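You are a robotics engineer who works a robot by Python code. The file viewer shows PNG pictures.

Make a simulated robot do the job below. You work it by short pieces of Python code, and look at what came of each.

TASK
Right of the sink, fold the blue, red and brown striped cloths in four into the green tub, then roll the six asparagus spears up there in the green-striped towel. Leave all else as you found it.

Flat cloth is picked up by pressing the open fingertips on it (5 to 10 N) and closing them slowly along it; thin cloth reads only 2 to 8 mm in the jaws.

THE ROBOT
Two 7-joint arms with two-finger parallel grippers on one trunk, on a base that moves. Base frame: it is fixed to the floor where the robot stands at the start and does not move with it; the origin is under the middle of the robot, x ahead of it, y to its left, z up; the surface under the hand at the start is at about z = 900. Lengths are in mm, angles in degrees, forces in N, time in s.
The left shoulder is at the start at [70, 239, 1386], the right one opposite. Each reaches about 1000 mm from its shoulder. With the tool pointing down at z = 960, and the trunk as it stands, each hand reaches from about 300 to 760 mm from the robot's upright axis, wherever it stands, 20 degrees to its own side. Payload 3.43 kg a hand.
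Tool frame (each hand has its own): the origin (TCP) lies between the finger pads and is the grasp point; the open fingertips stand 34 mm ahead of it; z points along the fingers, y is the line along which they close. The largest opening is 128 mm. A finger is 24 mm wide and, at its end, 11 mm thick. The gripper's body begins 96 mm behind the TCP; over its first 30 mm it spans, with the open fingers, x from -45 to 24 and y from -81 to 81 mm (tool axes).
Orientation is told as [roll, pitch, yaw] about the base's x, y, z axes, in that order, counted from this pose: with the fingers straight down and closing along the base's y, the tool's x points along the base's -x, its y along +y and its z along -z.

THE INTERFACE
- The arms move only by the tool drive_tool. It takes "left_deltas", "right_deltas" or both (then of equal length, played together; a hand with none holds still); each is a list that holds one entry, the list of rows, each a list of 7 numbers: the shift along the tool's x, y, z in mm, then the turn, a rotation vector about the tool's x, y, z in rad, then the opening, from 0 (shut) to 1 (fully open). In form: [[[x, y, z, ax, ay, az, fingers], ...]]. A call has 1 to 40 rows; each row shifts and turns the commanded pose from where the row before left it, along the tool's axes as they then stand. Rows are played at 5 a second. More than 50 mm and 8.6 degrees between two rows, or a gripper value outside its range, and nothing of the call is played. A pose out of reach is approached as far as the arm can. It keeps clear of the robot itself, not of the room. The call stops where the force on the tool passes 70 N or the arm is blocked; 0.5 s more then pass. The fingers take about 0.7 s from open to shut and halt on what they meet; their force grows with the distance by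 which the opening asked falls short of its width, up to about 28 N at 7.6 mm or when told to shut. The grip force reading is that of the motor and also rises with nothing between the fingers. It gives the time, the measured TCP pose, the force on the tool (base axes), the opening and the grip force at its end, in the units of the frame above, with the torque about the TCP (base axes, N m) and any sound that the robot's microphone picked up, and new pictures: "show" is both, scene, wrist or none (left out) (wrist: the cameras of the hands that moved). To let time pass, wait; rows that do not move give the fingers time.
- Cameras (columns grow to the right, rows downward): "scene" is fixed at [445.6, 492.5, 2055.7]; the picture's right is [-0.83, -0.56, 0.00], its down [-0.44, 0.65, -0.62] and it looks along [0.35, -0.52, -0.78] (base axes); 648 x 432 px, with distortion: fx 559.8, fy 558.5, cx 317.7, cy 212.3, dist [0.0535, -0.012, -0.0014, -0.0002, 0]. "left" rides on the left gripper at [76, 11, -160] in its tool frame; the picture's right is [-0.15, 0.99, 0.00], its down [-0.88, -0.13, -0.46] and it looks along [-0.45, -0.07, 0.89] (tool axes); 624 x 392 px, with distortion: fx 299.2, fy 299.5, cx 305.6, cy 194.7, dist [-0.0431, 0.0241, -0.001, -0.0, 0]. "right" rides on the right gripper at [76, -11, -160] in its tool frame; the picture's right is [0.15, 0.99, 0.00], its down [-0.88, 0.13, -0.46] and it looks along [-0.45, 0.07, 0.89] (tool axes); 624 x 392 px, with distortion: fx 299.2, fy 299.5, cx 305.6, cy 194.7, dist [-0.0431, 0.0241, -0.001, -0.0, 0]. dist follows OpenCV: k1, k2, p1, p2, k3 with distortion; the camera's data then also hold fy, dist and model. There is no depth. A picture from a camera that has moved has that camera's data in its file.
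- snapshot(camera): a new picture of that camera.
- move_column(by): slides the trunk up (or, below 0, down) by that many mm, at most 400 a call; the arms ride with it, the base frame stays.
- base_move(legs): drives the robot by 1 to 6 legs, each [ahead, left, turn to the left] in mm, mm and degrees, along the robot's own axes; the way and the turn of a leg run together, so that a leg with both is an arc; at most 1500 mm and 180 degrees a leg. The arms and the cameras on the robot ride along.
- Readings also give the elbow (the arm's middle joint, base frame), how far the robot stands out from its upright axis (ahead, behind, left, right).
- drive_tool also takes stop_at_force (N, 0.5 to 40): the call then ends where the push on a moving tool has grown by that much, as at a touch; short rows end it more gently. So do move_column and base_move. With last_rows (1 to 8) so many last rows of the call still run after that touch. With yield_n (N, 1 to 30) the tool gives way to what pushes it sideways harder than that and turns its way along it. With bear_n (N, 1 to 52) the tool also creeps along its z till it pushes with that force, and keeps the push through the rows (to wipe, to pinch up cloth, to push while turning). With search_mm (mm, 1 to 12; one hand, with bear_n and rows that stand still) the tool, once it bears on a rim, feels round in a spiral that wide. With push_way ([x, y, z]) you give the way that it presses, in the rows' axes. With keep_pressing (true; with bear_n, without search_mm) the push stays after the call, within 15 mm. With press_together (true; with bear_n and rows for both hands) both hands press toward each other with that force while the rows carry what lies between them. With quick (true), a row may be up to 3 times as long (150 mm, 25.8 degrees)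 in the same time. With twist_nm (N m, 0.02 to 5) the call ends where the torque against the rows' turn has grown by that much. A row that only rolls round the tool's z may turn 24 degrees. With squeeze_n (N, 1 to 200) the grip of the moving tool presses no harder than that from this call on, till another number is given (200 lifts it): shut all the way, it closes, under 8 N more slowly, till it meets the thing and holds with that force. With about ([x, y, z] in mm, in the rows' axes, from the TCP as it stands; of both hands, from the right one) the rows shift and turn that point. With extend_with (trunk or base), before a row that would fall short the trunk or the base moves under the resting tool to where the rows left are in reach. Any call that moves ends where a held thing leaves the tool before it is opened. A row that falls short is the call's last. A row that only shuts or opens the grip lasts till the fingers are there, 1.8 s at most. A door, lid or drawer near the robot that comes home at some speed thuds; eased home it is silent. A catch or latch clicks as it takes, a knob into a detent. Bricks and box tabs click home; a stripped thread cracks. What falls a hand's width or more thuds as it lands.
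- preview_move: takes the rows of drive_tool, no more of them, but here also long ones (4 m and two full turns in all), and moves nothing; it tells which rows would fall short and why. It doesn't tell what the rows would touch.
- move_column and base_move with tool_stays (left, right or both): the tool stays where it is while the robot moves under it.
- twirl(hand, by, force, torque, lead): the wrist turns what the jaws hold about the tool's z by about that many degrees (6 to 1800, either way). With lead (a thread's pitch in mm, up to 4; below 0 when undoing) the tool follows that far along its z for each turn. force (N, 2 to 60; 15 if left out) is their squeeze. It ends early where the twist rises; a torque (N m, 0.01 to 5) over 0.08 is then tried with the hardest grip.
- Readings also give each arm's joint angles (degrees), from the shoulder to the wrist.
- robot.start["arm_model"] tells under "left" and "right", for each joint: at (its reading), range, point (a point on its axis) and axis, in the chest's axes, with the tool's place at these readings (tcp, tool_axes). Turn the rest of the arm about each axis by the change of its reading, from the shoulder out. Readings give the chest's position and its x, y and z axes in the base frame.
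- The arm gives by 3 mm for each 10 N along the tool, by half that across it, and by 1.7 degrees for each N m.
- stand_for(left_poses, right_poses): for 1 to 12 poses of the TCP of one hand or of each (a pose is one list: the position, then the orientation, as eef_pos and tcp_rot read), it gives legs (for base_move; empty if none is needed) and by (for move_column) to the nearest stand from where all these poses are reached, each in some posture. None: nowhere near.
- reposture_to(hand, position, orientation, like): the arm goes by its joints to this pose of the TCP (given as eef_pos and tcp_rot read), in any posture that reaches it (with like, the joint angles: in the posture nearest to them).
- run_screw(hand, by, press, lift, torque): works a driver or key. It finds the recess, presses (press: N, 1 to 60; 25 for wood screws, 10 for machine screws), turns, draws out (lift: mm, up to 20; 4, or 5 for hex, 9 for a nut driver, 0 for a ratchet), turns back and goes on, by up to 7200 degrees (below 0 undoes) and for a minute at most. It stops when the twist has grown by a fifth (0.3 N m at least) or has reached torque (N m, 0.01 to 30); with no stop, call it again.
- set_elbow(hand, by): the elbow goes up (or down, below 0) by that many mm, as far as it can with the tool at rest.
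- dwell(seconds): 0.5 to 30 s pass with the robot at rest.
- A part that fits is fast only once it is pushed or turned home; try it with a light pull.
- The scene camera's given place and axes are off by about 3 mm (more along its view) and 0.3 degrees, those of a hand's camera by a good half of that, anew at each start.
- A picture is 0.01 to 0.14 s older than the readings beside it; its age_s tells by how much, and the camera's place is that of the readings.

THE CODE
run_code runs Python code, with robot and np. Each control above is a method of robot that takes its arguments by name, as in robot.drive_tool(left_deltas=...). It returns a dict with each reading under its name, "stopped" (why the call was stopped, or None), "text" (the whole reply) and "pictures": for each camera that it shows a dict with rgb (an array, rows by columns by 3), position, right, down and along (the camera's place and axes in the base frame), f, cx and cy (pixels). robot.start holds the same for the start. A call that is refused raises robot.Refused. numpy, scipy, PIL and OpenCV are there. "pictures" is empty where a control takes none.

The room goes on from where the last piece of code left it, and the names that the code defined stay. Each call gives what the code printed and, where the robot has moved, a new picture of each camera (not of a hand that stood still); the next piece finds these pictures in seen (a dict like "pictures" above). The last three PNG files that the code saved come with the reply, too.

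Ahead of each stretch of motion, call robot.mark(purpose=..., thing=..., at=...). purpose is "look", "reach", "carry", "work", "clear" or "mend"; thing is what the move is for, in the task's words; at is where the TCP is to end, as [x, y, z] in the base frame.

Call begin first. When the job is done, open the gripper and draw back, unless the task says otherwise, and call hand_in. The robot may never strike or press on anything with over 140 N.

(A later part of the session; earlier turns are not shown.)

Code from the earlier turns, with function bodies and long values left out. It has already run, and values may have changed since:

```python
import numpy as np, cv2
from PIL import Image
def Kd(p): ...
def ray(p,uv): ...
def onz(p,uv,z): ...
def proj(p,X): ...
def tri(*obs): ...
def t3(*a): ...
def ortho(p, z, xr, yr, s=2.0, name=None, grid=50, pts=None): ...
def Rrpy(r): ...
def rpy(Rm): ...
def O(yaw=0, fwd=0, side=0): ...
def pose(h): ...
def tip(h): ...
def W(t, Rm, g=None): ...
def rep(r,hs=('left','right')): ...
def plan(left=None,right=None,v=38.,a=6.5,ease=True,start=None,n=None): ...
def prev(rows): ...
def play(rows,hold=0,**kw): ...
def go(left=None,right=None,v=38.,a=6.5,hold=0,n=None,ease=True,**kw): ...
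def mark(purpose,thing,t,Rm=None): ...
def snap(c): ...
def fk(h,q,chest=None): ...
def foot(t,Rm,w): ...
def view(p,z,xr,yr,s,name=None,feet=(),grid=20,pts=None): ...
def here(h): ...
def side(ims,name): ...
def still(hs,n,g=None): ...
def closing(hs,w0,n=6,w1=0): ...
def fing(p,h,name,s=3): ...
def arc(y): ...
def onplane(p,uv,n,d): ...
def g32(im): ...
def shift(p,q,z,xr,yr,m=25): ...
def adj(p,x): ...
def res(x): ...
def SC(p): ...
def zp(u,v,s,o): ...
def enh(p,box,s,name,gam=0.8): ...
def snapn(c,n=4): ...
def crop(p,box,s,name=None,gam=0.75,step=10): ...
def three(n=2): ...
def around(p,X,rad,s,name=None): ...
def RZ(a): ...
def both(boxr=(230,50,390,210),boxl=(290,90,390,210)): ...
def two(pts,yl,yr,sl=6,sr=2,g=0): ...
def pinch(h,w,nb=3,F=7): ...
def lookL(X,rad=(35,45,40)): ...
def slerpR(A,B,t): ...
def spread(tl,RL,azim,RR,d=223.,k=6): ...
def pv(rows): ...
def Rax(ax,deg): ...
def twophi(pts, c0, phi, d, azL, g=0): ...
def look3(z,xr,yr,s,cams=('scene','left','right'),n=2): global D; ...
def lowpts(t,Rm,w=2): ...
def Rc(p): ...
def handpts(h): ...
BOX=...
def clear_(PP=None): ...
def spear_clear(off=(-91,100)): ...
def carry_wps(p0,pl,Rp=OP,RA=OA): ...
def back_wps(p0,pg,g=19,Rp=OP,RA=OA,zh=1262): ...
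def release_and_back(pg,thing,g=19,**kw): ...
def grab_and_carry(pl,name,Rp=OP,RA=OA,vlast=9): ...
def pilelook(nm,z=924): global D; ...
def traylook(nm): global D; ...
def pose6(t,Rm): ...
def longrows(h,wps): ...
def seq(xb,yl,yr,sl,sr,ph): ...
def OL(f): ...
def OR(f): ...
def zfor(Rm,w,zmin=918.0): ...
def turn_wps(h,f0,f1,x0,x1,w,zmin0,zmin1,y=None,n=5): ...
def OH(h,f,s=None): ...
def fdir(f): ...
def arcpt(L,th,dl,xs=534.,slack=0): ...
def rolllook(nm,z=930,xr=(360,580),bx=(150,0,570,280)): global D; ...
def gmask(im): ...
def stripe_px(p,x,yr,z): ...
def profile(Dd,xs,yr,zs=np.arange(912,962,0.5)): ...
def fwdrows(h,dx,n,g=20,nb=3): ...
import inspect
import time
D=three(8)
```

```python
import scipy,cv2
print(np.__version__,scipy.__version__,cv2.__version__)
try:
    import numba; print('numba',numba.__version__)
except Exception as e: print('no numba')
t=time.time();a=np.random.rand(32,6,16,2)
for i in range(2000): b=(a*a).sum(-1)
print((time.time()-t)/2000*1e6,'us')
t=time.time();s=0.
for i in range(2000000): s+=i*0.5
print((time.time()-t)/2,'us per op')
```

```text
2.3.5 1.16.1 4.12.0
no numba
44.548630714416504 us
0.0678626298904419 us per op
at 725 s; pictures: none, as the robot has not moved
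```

```python
import math,cmath,copy
class Sim:
    def __init__(s,nodes,discs,mu=None,kb=0.0006,rc=1.0,dt=5e-4):
        s.p=list(nodes)+list(discs);s.n=len(nodes);s.m=len(discs);s.v=[0j]*len(s.p)
        s.w=[1/2.0]*s.n+[1/28.]*s.m;s.th=[0.]*s.m;s.om=[0.]*s.m
        s.L=378/(s.n-1);s.R=7.35;s.rc=rc;s.dt=dt;s.kb=kb
        s.mu=dict(dd=.35,dc=.4,cc=.4,g=.5,back=.35,pad=1.3);s.mu.update(mu or {})
        s.pin={};s.t=0;s.fp=None;s.frames=[];s.caps=[];s.F=[0j,0j]
    def fingers(s,tipc,phi,w):
        a=cmath.exp(1j*math.radians(phi));up=1j*a;C=[]
        for k,sg in enumerate((-1,1)):
            P=lambda l,h:tipc+sg*a*(w/2+l)+up*h
            C+=[(P(1.5,2.5),P(1.5,70),1.5,s.mu['pad'],k),(P(3,1.5),P(9.5,1.5),1.5,s.mu['back'],k),(P(9.5,1.5),P(10.5,26),1.5,s.mu['back'],k),(P(10.5,26),P(14.5,28),1.5,s.mu['back'],k),(P(14.5,28),P(22,70),1.5,s.mu['back'],k)]
        return C
    def run(s,T,hand=None,pin=None,frames=1,stop=None):
        # hand: f(u)->(tip,phi,w); pin: f(u)->{node:pos}
        dt=s.dt;N=int(T/dt);p=s.p;v=s.v;w=s.w;n=s.n;m=s.m;R=s.R;rc=s.rc;L=s.L;mu=s.mu;th=s.th;om=s.om
        wd=1/28.;wn=.5;wi=2*wd/R/R;g=-9810j*dt;oc=s.fingers(*hand(0)) if hand else [];kb=s.kb
        mdd,mdc,mcc,mg=mu['dd'],mu['dc'],mu['cc'],mu['g']
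        def cp(a,b,q):
            e=b-a;d=q-a;t=(d.real*e.real+d.imag*e.imag)/(e.real*e.real+e.imag*e.imag+1e-12)
            return 0. if t<0 else (1. if t>1 else t)
        for it in range(N):
            u=(it+1)/N
            C=s.fingers(*hand(u)) if hand else []
            if it%10==0:
                mg_=3.
                DD=[(i,j) for i in range(n,n+m) for j in range(i+1,n+m) if abs(p[i]-p[j])<2*R+mg_]
                DS=[(i,j) for i in range(n,n+m) for j in range(n-1) if abs(p[i]-p[j])<40 and abs(p[j]+(p[j+1]-p[j])*cp(p[j],p[j+1],p[i])-p[i])<R+rc+mg_]
                NS=[(i,j) for i in range(n) for j in range(n-1) if (i<j-1 or i>j+2) and abs(p[i]-p[j])<32 and abs(p[j]+(p[j+1]-p[j])*cp(p[j],p[j+1],p[i])-p[i])<2*rc+mg_+2]
                FN=[(i,k) for k,c in enumerate(C) for i in range(n+m) if abs(c[0]+(c[1]-c[0])*cp(c[0],c[1],p[i])-p[i])<c[2]+(rc if i<n else R)+mg_]
                FS=[(j,k,e) for k,c in enumerate(C) for e in(0,1) for j in range(n-1) if abs(c[e]-p[j])<32 and abs(p[j]+(p[j+1]-p[j])*cp(p[j],p[j+1],c[e])-c[e])<c[2]+rc+mg_]
            q=p[:];t0=th[:];F=[0j,0j]
            for i in range(n): v[i]=v[i]*0.99+g;p[i]+=v[i]*dt
            for i in range(n,n+m): v[i]=v[i]*0.998+g;p[i]+=v[i]*dt;om[i-n]*=0.995;th[i-n]+=om[i-n]*dt
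            P=pin(u) if pin else {}
            for i in range(1,n-1):
                e1=p[i]-p[i-1];e2=p[i+1]-p[i];an=cmath.phase(e2/e1)*kb
                f1=1j*e1/L*an;f2=1j*e2/L*an
                p[i-1]-=f1;p[i+1]-=f2;p[i]+=f1+f2
            for rep_ in (0,1):
                for i in (range(n-1) if rep_ else range(n-2,-1,-1)):
                    e=p[i+1]-p[i];l=abs(e);c=e*(0.5*(l-L)/l);p[i]+=c;p[i+1]-=c
                for i,z in P.items(): p[i]=z
            for i,j in DD:
                e=p[i]-p[j];l=abs(e)
                if l<2*R:
                    nn=e/l;la=(2*R-l)/(2*wd);tt=1j*nn
                    d=(p[i]-q[i])-(p[j]-q[j]);sl=d.real*tt.real+d.imag*tt.imag-R*(th[i-n]-t0[i-n]+th[j-n]-t0[j-n])
                    lt=max(-mdd*la,min(mdd*la,-sl/(6*wd)));J=nn*la+tt*lt
                    p[i]+=J*wd;p[j]-=J*wd;th[i-n]-=lt*R*wi;th[j-n]-=lt*R*wi
            for i,j in DS:
                a=p[j];b=p[j+1];t=cp(a,b,p[i]);e=p[i]-a-(b-a)*t;l=abs(e)
                if l<R+rc:
                    nn=e/l;ws=wn*((1-t)**2+t*t);la=(R+rc-l)/(wd+ws);tt=1j*nn
                    d=(p[i]-q[i])-(a-q[j])*(1-t)-(b-q[j+1])*t;sl=d.real*tt.real+d.imag*tt.imag-R*(th[i-n]-t0[i-n])
                    lt=max(-mdc*la,min(mdc*la,-sl/(3*wd+ws)));J=nn*la+tt*lt
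                    p[i]+=J*wd;th[i-n]-=lt*R*wi;p[j]-=J*(wn*(1-t));p[j+1]-=J*(wn*t)
            for i,j in NS:
                a=p[j];b=p[j+1];t=cp(a,b,p[i]);e=p[i]-a-(b-a)*t;l=abs(e)
                if l<2*rc:
                    nn=e/(l+1e-9);ws=wn*((1-t)**2+t*t+1);la=(2*rc-l)/ws;tt=1j*nn
                    d=(p[i]-q[i])-(a-q[j])*(1-t)-(b-q[j+1])*t;sl=d.real*tt.real+d.imag*tt.imag
                    lt=max(-mcc*la,min(mcc*la,-sl/ws));J=nn*la+tt*lt
                    p[i]+=J*wn;p[j]-=J*(wn*(1-t));p[j+1]-=J*(wn*t)
            for j,k,en in FS:
                c=C[k];z=c[en];a=p[j];b=p[j+1];t=cp(a,b,z);e=a+(b-a)*t-z;l=abs(e)
                if l<c[2]+rc and 0<t<1:
                    nn=e/(l+1e-9);ws=wn*((1-t)**2+t*t);la=(c[2]+rc-l)/ws;tt=1j*nn
                    d=(a-q[j])*(1-t)+(b-q[j+1])*t-(z-oc[k][en]);sl=d.real*tt.real+d.imag*tt.imag
                    lt=max(-c[3]*la,min(c[3]*la,-sl/ws));J=nn*la+tt*lt
                    p[j]+=J*(wn*(1-t));p[j+1]+=J*(wn*t);F[c[4]]+=J
            for i,k in FN:
                c=C[k];t=cp(c[0],c[1],p[i]);z=c[0]+(c[1]-c[0])*t;e=p[i]-z;l=abs(e);r=c[2]+(rc if i<n else R)
                if l<r:
                    nn=e/(l+1e-9);la=r-l;tt=1j*nn;o=oc[k];d=p[i]-q[i]-(z-o[0]-(o[1]-o[0])*t);sl=d.real*tt.real+d.imag*tt.imag
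                    lt=max(-c[3]*la,min(c[3]*la,-sl)) if i<n else 0
                    p[i]+=nn*la+tt*lt;F[c[4]]+=(nn*la+tt*lt)/w[i]
            for i in range(n+m):
                la=(rc if i<n else R)-p[i].imag
                if la>0:
                    p[i]+=complex(max(-mg*la,min(mg*la,q[i].real-p[i].real)) if i<n else 0,la)
            for i in range(n+m):
                z=(p[i]-q[i])/dt;l=abs(z);v[i]=z if l<600 else z*600/l
            for i in range(m): om[i]=(th[i]-t0[i])/dt
            oc=C;s.caps=C;s.F=[0.98*s.F[k]+0.02*F[k]/dt/dt*1e-6 for k in(0,1)];s.u=u
            if frames and (it+1)%(N//frames)==0: s.snap()
            if stop and it%10==0 and stop(s): s.snap();break
        return s
    def snap(s): s.frames.append((s.p[:],s.caps[:],s.turns()))
    def turns(s):
        c=sum(s.p[s.n:])/s.m;return sum(cmath.phase((s.p[i+1]-c)/(s.p[i]-c)) for i in range(s.n-1))/2/math.pi
    def ext(s):
        X=[z.real for z in s.p[:s.n]];D_=[z.real for z in s.p[s.n:]];return min(X),max(X),min(D_)-s.R,max(D_)+s.R,max(z.imag for z in s.p)
def drawsim(rows,name,n=17,wd=150,ht=80,sc=1.7):
    out=[]
    for fr in rows:
        ims=[]
        for p,C,tn in fr:
            cx=np.mean([z.real for z in p[n:]]);im=np.full((int(ht*sc),int(wd*sc),3),255,np.uint8)
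            f=lambda z:(int((z.real-cx+wd/2)*sc*16),int((ht-4-z.imag)*sc*16))
            cv2.line(im,f(cx-200+0j),f(cx+200+0j),(150,150,150),1,cv2.LINE_AA,4)
            for z in p[n:]: cv2.circle(im,f(z),int(7.35*sc*16),(60,170,60),-1,cv2.LINE_AA,4)
            for i in range(n-1): cv2.line(im,f(p[i]),f(p[i+1]),(int(255*(1-i/(n-2))),0,int(255*i/(n-2))),2,cv2.LINE_AA,4)
            for c in C: cv2.line(im,f(c[0]),f(c[1]),(0,0,0) if c[3]>1 else (130,130,130),3,cv2.LINE_AA,4)
            cv2.putText(im,'%.2f x%d'%(tn,cx),(4,14),0,0.45,(0,0,0),1,cv2.LINE_AA);im[:,-1]=0;im[-1]=0;ims.append(im)
        out.append(np.hstack(ims))
    Wm=max(o.shape[1] for o in out);Image.fromarray(np.vstack([np.pad(o,((0,0),(0,Wm-o.shape[1]),(0,0)),constant_values=255) for o in out])).save(name)
def chain(pts,n=17,L=378/16):
    pts=[complex(*a) if not isinstance(a,complex) else a for a in pts];dense=[]
    for a,b in zip(pts,pts[1:]): dense+=list(np.linspace(a,b,int(abs(b-a)*10)+2))
    out=[dense[0]]
    for z in dense:
        if abs(z-out[-1])>=L: out.append(complex(z))
        if len(out)==n: break
    return [complex(z) for z in out]
def path(*keys):
    def f(u):
        x=u*(len(keys)-1);i=min(int(x),len(keys)-2);t=x-i
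        return tuple(a+(b-a)*t for a,b in zip(keys[i],keys[i+1]))
    return f
def flapstate(flap=80,mu=None,**kw):
    S=Sim(chain([(flap-8,22),(-10,22),(-14,11),(-8,1),(400,1)]),[complex(2+14.9*i,9.6) for i in range(6)],mu,**kw);S.run(0.6);return S
t=time.time();rows=[]
for mu in ({},dict(g=.8),dict(g=.8,dd=.6,dc=.7,cc=.7)):
    S=flapstate(80,mu);S.run(4,path((-32+1.5j,0,0),(220+1.5j,0,0)),frames=6);rows.append(S.frames)
print(time.time()-t);drawsim(rows,'s1.png')
```

```text
2.4925005435943604
at 725 s; pictures: s1.png
```

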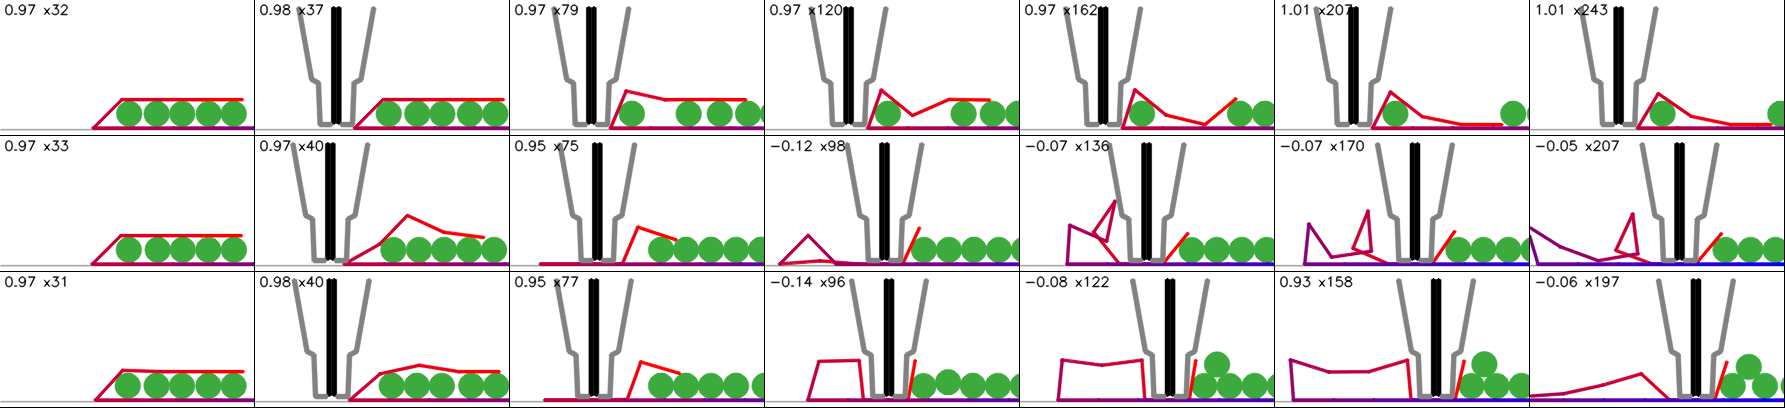

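```python
import os;print(os.cpu_count())
_run=Sim.run
code=inspect.getsource(Sim.run)
import textwrap
code=textwrap.dedent(code)
code=code.replace("p[i]+=J*wd;th[i-n]-=lt*R*wi;p[j]-=J*(wn*(1-t));p[j+1]-=J*(wn*t)",
 "p[i]+=J*wd;th[i-n]-=lt*R*wi;p[j]-=J*(wn*(1-t));p[j+1]-=J*(wn*t);rr=mu.get('rr',.15)*la*wi;th[i-n]+=max(-rr,min(rr,t0[i-n]-th[i-n]))")
ns={};exec(code,globals(),ns);Sim.run=ns['run'];RUNSRC=code
MUS=[dict(dd=.3,dc=.35,cc=.35,g=.5,back=.35,rr=.1),dict(dd=.5,dc=.5,cc=.5,g=.5,back=.5,rr=.15),dict(dd=.35,dc=.6,cc=.6,g=.8,back=.4,rr=.15),dict(dd=.6,dc=.8,cc=.8,g=.8,back=.8,rr=.2)]
def flat(s0,mu,**kw):
    S=Sim([complex(378/16*i,1) for i in range(17)],[complex(s0+14.8*i,8.4+1) for i in range(6)],mu,**kw);S.run(0.2,frames=0);return S
def pinpath(S,node,pts):
    f=path(*[(S.p[node],)]+[(complex(*a),) for a in pts]);return lambda u:{node:f(u)[0]}
rows=[]
for mu in MUS:
    S=flat(55,mu)
    S.run(3,pin=pinpath(S,0,[(15,40),(45,62),(80,75),(115,85),(150,85),(180,70),(200,45),(205,20),(195,6)]),frames=6);S.run(0.7)
    rows.append(S.frames)
drawsim(rows,'s1.png',wd=150,ht=100)
```

```text
2
at 725 s; pictures: s1.png
```

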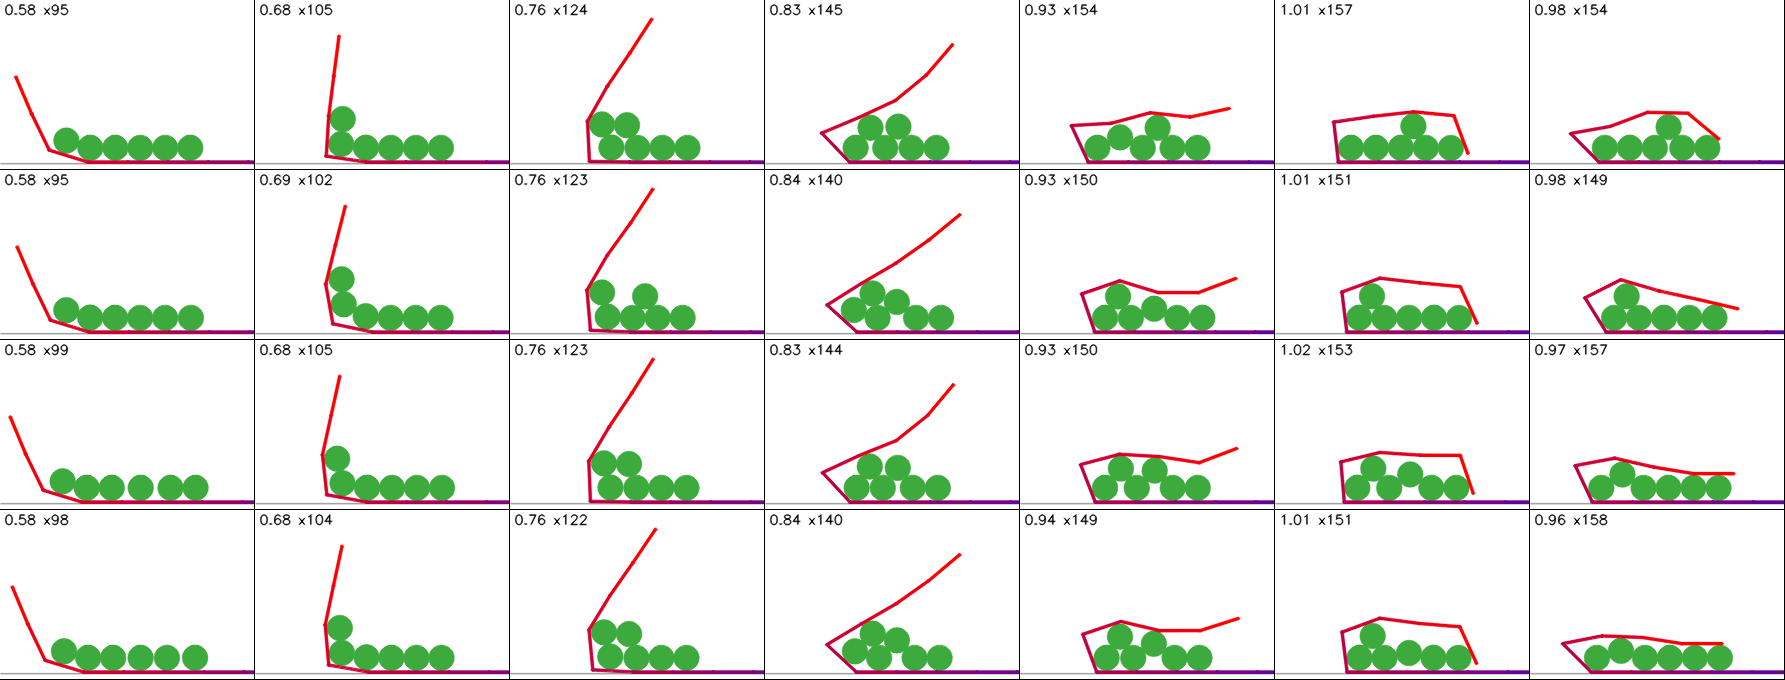

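```python
def drum(mu,ext=0,hold=False,**kw):
    S=flat(55,mu,**kw)
    S.run(3,pin=pinpath(S,0,[(15,40),(45,62),(80,75),(115,85),(150+ext*.4,85),(180+ext*.8,70),(200+ext,45),(205+ext,20),(195+ext,6)]),frames=0)
    if not hold: S.run(0.8,frames=0)
    return S
base=[drum(mu,30) for mu in MUS]
def ztip(phi,w,zmin): return zmin+(w/2+11)*abs(math.sin(math.radians(phi)))
rows=[]
for k in (0,2):
  for phi,z in ((0,12),(30,3),(45,3),(60,3)):
    S=copy.deepcopy(base[k]);S.snap();x0=S.ext()[0]-20
    S.run(4,path((complex(x0,ztip(phi,0,z)),phi,0),(complex(x0+250,ztip(phi,0,z)),phi,0)),frames=6);rows.append(S.frames)
drawsim(rows,'s1.png',wd=150,ht=65)
```

```text
at 725 s; pictures: s1.png
```

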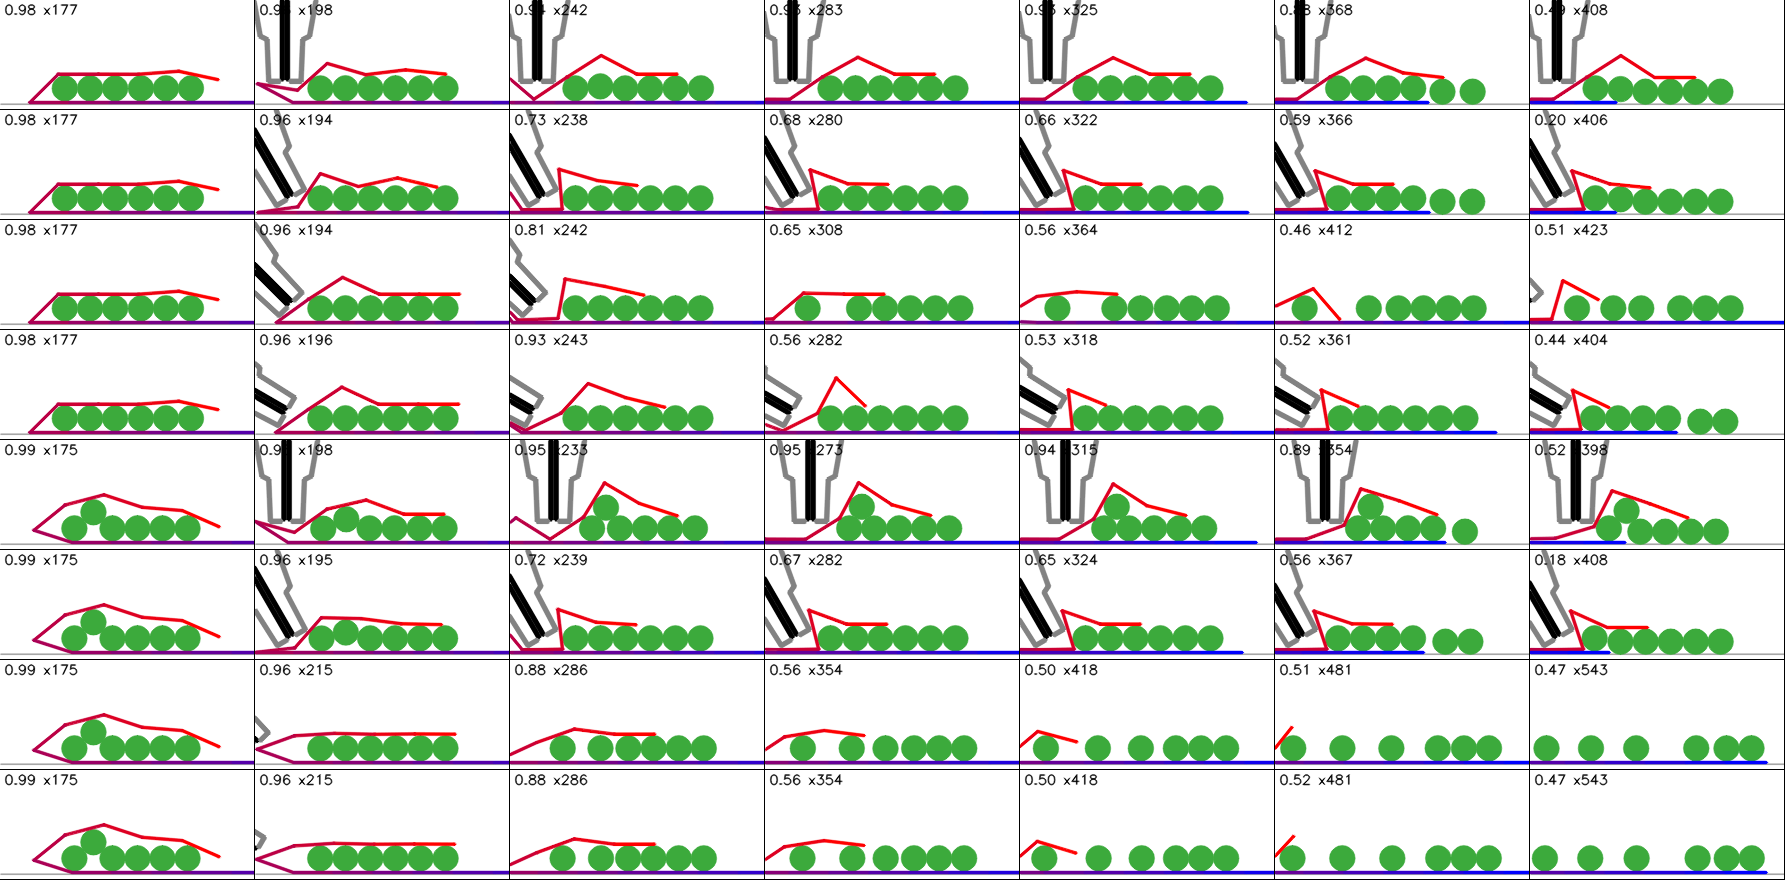

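```python
def cagepose(xc,phi,w,zmin): return (complex(xc,ztip(phi,w,zmin)),phi,w)
def cycle(S,f0,f1,w1,w0=None,adv=.45,fr=1,zmin=3,zend=3,T=1.2,pin=None,settle=0.4):
    e=S.ext();lo=min(z.real for z in S.p[:S.n] if z.imag>3 or z.real>e[2]-25);lo=min(lo,e[2]);hi=e[3]+4
    xc=(lo+hi)/2;w0=w0 or min(128,hi-lo+8);xs=(e[2]+e[3])/2
    a=cagepose(xc,0,w0,zmin);b=cagepose(xs+20*math.sin(math.radians(f0)),f0,w1,zmin)
    S.run(.3,path((a[0]+40j,0,w0),a),frames=0);S.run(.9,path(a,b),frames=fr)
    K=[cagepose(xs+adv*(f0-f)+20*math.sin(math.radians(f)),f,w1,zmin+(zend-zmin)*k/6) for k,f in enumerate(np.linspace(f0,f1,7))]
    S.run(T,path(*K),frames=fr);c=K[-1];a_=cmath.exp(1j*math.radians(f1))
    d=(c[0]+1j*a_*45+8j,f1,w1+30);S.run(.6,path(c,(c[0]+1j*a_*8+5j,f1,w1+14),d),frames=0);S.run(settle,frames=fr);return S
rows=[]
for k in range(4):
  for f0,f1,w1 in ((15,-45,55),(25,-60,52)):
    S=copy.deepcopy(base[k]);S.snap()
    for c in range(3): cycle(S,f0,f1,w1,fr=1)
    rows.append(S.frames)
drawsim(rows,'s1.png',wd=125,ht=70,sc=1.5)
```

```text
at 725 s; pictures: s1.png
```

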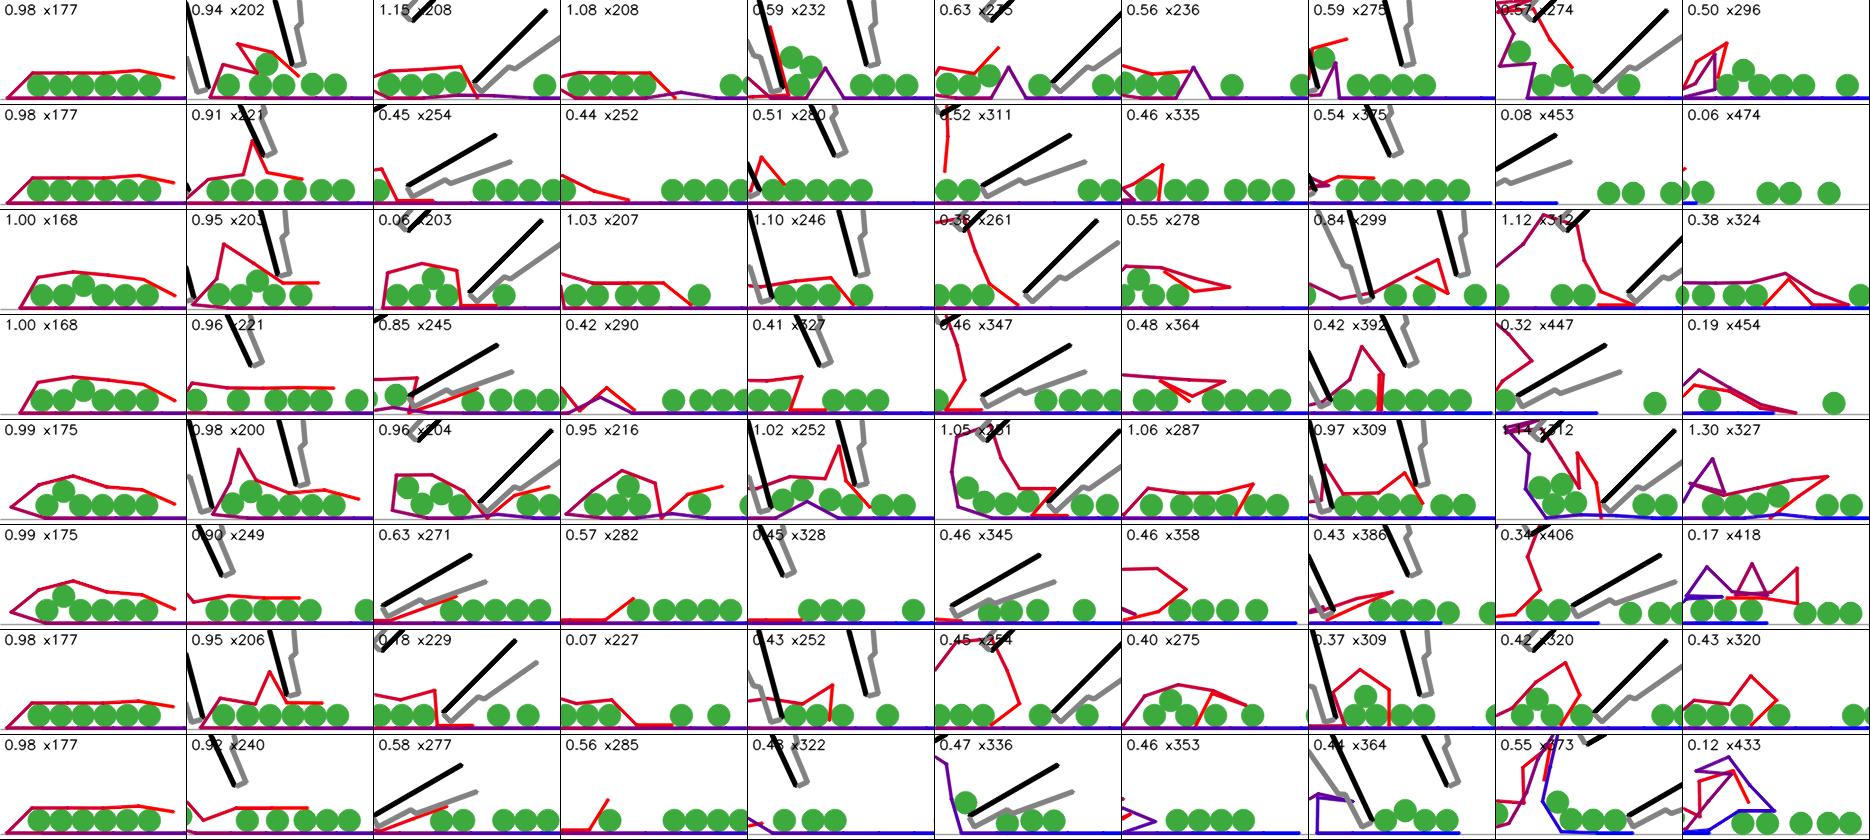

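```python
print(BOX)
def designX(mu,ext=30,H=1.0,back=150,**kw):
    S=drum(mu,ext,**kw);S.snap();e=S.ext();xf=e[3];Lf=378-xf   # far part, from the front spear
    R_=Lf
    pts=[(xf+R_*math.cos(a),2+R_*math.sin(a)) for a in np.radians([20,45,70,90])]
    S.run(2,pin=pinpath(S,16,pts),frames=1)
    return S,xf,Lf
rows=[]
for mu in MUS:
  for ov in (35,55):
    S,xf,Lf=designX(mu,30)
    xw=xf-ov;R_=Lf+ov
    pts=[(xf-ov/2,Lf+ov/2)]+[(xw+R_*k*math.cos(a),2+R_*k*math.sin(a)) for a,k in zip(np.radians([95,115,135,155,170,179]),(1,1,.98,.95,.9,.84))]
    S.run(3.5,pin=pinpath(S,16,pts),frames=6);S.run(1.0);rows.append(S.frames)
drawsim(rows,'s1.png',wd=135,ht=65,sc=1.5)
```

```text
{'shelf': ((693, -620, 1200), (976, 345, 1221)), 'sponge': ((425, 332, 900), (505, 455, 948)), 'jug': ((795, 110, 900), (925, 245, 1075)), 'counter': ((339, -620, 800), (976, 508, 916)), 'tub': ((738, -50, 1221), (942, 145, 1270)), 'tray': ((710, 166, 1221), (955, 343, 1244)), 'bottle': ((835, 375, 900), (905, 445, 1140))}
at 725 s; pictures: s1.png
```

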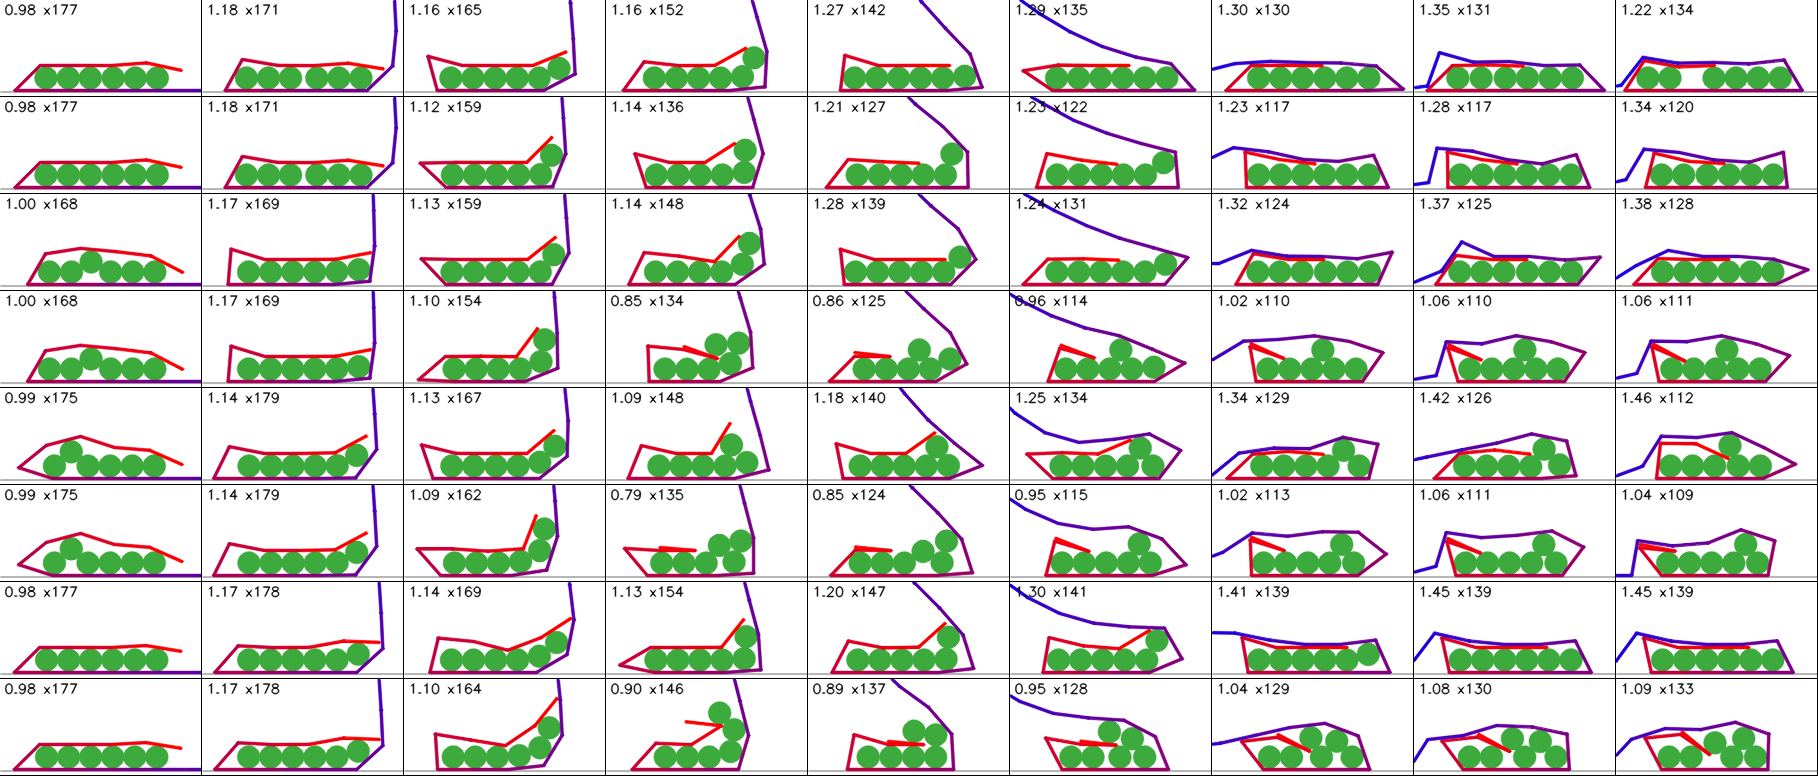

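```python
rows=[]
for mu in MUS:
  for zh in (4.5,11):
    S=flat(55,mu)
    S.run(2.5,pin=pinpath(S,0,[(15,40),(45,62),(80,75),(115,80),(150,70),(175,50),(188,28),(188,zh)]),frames=1)
    S.run(2.0,pin=pinpath(S,0,[(100,zh)]),frames=4)
    S.run(1.5,pin=pinpath(S,0,[(70,zh+3),(55,25),(60,50),(85,65)]),frames=3);S.run(1.0);rows.append(S.frames)
drawsim(rows,'s1.png',wd=135,ht=75,sc=1.5)
```

```text
at 725 s; pictures: s1.png
```

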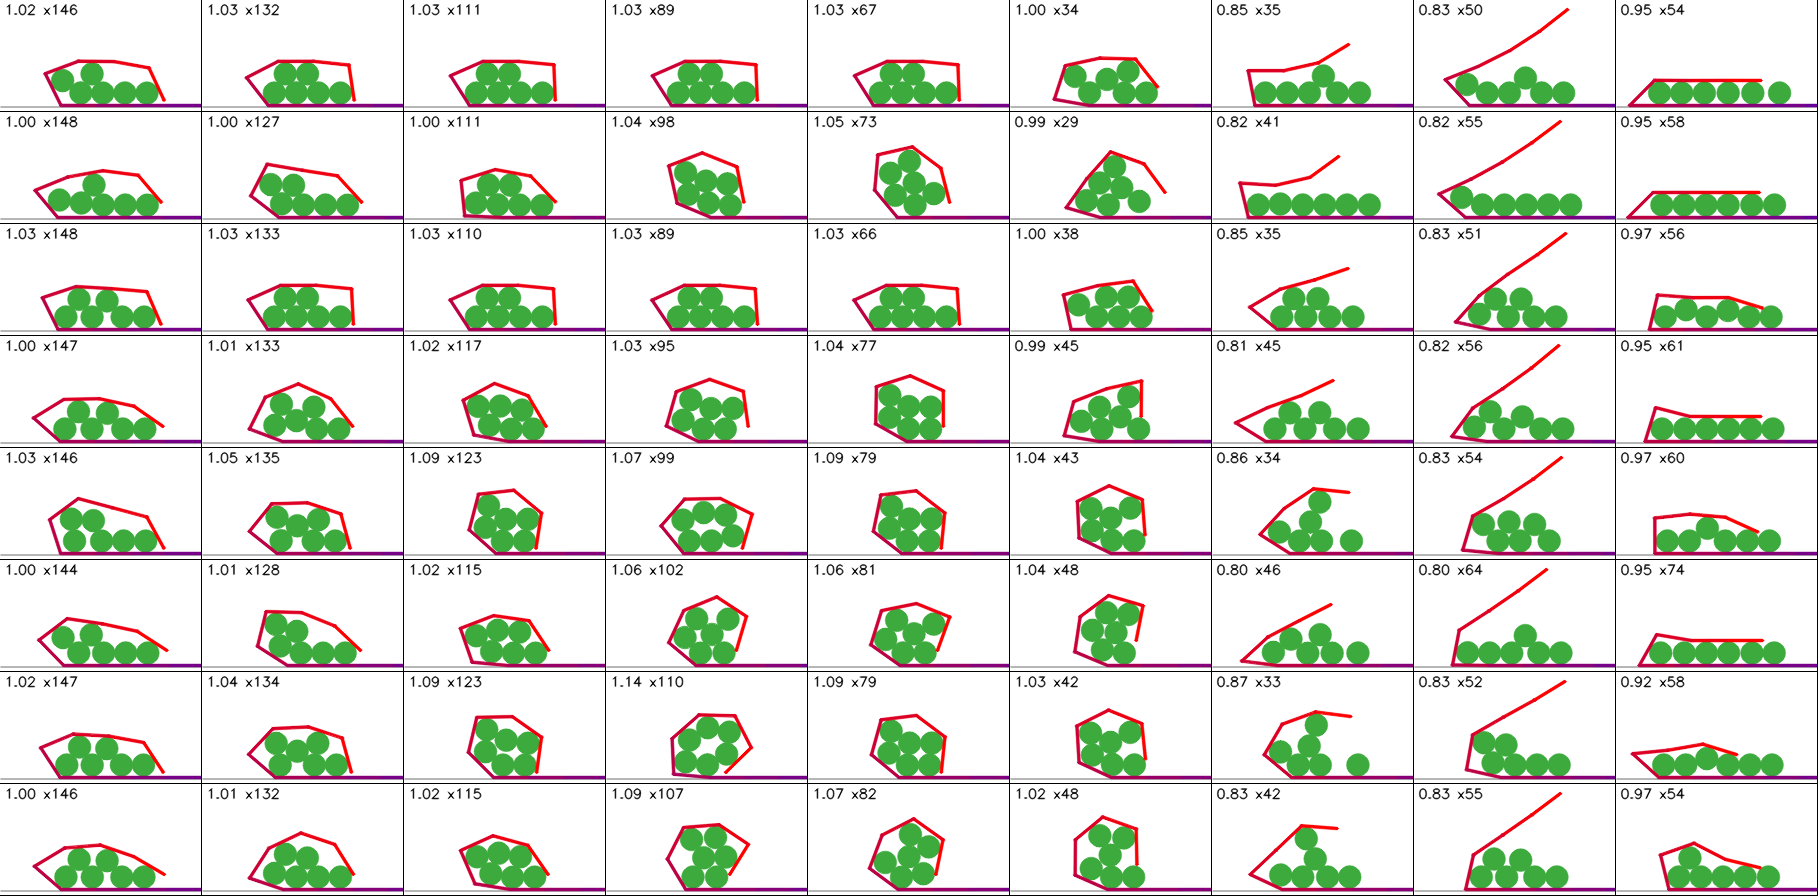

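```python
def tight(mu,turns,a_end=-90,r0=23.8,**kw):
    # spiral about (0,25): inner hem -> outward, CCW; leaves along the floor to +x if cloth is left
    A=np.radians(np.linspace(a_end-360*turns,a_end,400));r=r0+2.3*(A-A[0])/(2*np.pi);cz=r[-1]+1
    pts=[complex(rr*math.cos(a),cz+rr*math.sin(a)) for a,rr in zip(A,r)];pts.append(pts[-1]+400)
    ds=[complex(0,cz)+12.7*cmath.exp(1j*(k*2*math.pi/5+.3)) for k in range(5)]+[complex(0,cz)]
    ds=[complex(0,cz)+(d-complex(0,cz))*1.12 for d in ds]
    return Sim(chain(pts),ds,mu,**kw)
rows=[]
for mu in MUS:
    fr=[]
    for tn in (1.0,1.12,1.25,1.4,1.6,1.8,2.0,2.15):
        S=tight(mu,tn,r0=25.5,dt=3e-4);S.run(3);fr+=S.frames
    rows.append(fr)
drawsim(rows,'s1.png',wd=135,ht=65,sc=1.6)
```

```text
at 725 s; pictures: s1.png
```

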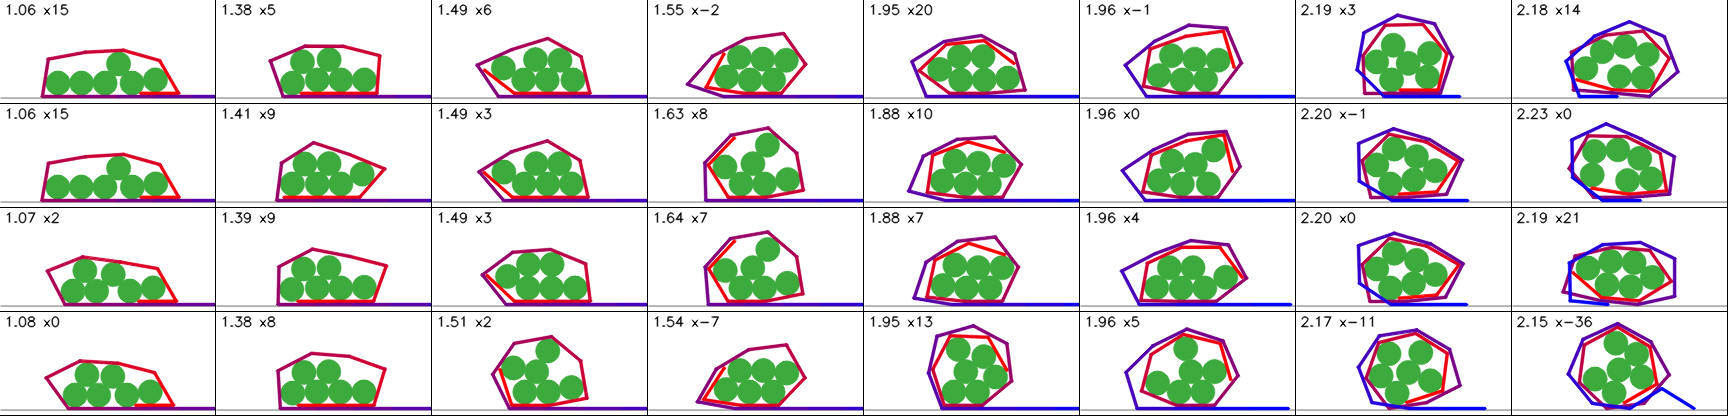

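```python
def packnow(mu,flap=40,**kw):
    pts=[(flap,21.5),(-4,21.5),(-10,11),(-4,3.1),(97,3.1),(104,12),(97,23.8),(-6,23.8),(-13,12),(-7,1),(300,1)]
    S=Sim(chain(pts),[complex(8+15.6*i,11.7) for i in range(6)],mu,**kw);S.run(.8,frames=0);return S
def near(S,z,lo=0,hi=17): return min(range(lo,hi),key=lambda i:abs(S.p[i]-z))
def backroll(S,tuck=2,fr=1):
    # pinch the top at its front, draw it back until node 'tuck' stands at the front
    e=S.ext();k=near(S,complex(e[1]-10,22),5,12)
    def stop(s): return s.p[tuck].real>=max(z.real for z in s.p[17:])+2 and s.p[tuck].imag<8
    x=S.p[k].real
    S.run(4,pin=pinpath(S,k,[(x-60,27),(x-120,27),(x-180,27),(x-240,24),(x-300,15)]),frames=0,stop=stop);S.run(.4,frames=0);return S
rows=[]
for mu in MUS:
  for mode in ('pin','push'):
    S=packnow(mu);S.snap();backroll(S,2)
    if mode=='pin':
        x=S.p[2].real;S.run(2.5,pin=pinpath(S,2,[(x-35,8),(x-70,8),(x-105,8)]),frames=4)
    else:
        x=max(z.real for z in S.p[:6])+16;S.run(2.5,path((complex(x,4),0,0),(complex(x-110,4),0,0)),frames=4)
    S.run(1.5);rows.append(S.frames)
drawsim(rows,'s1.png',wd=150,ht=65,sc=1.6)
```

```text
at 725 s; pictures: s1.png
```

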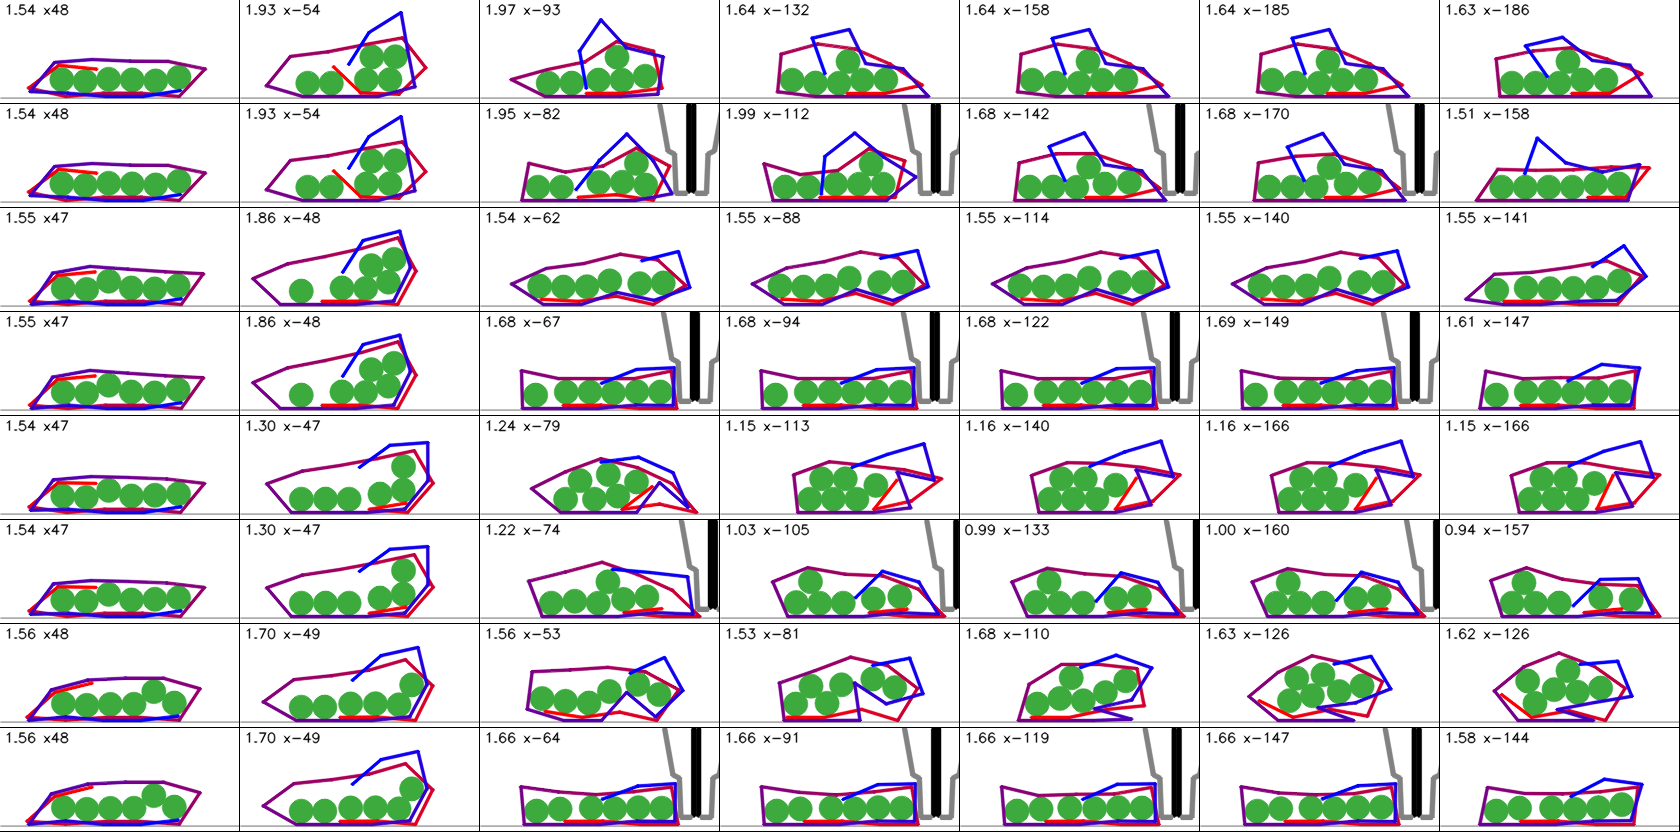

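```python
def packnow(mu,a0=130,r0=35.5,**kw):
    A=np.radians(np.linspace(a0,a0+720,600));r=r0+4.0*(A-A[0])/(2*np.pi);cz=r0+7
    pts=[complex(rr*math.cos(a),cz+rr*math.sin(a)) for a,rr in zip(A,r)]
    ds=[complex(0,cz)+23.5*cmath.exp(1j*(-math.pi/2+(k-2.5)*.66)) for k in range(6)]
    S=Sim(chain(pts),ds,mu,**kw);S.run(1.5,frames=0);return S
rows=[]
for mu in MUS:
  for mode in ('pin','push'):
    S=packnow(mu,rc=1.2);S.snap();backroll(S,2);S.frames=S.frames[:1];S.snap()
    if mode=='pin':
        x=S.p[2].real;S.run(2.5,pin=pinpath(S,2,[(x-35,8),(x-70,8),(x-105,8)]),frames=4)
    else:
        x=max(z.real for z in S.p[:6])+16;S.run(2.5,path((complex(x,4),0,0),(complex(x-110,4),0,0)),frames=4)
    S.run(1.5);rows.append(S.frames)
drawsim(rows,'s1.png',wd=150,ht=65,sc=1.6)
```

```text
at 725 s; pictures: s1.png
```

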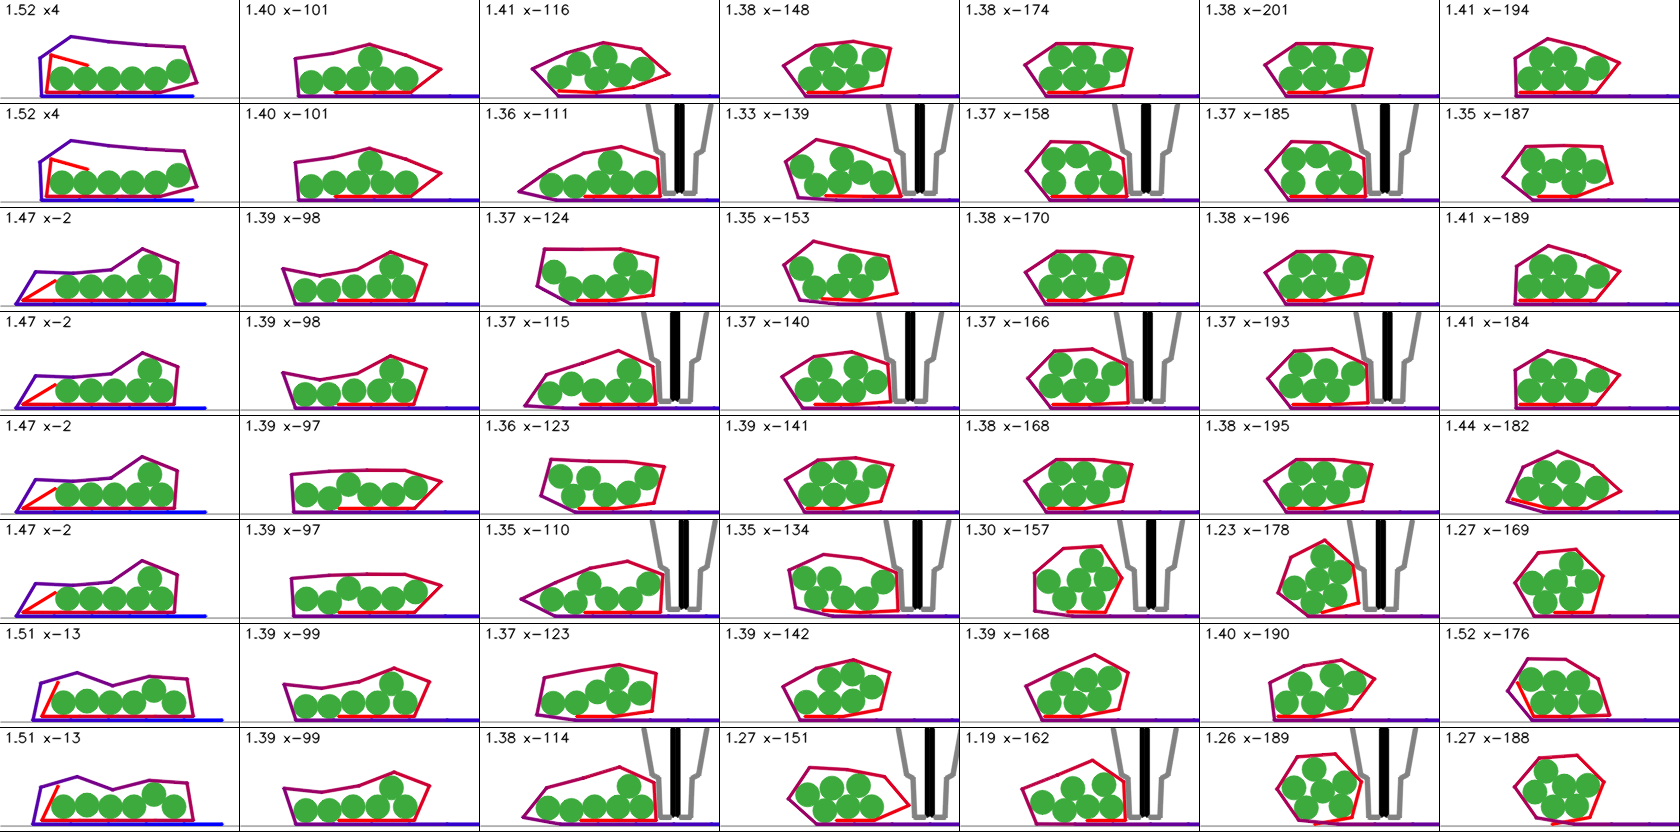

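```python
PK=[packnow(mu,rc=1.2) for mu in MUS]
for k in (0,2):
  rows=[]
  for phi,z in ((0,4),(0,10),(0,15),(0,19),(30,10),(30,15),(-25,5),(-25,10)):
    S=copy.deepcopy(PK[k]);S.snap();x=max(q.real for q in S.p[:13])+16
    S.run(4,path((complex(x,ztip(phi,0,z)),phi,0),(complex(x-200,ztip(phi,0,z)),phi,0)),frames=6);rows.append(S.frames)
  drawsim(rows,'s%d.png'%k,wd=160,ht=55,sc=1.5)
```

```text
at 725 s; pictures: s0.png, s2.png
```

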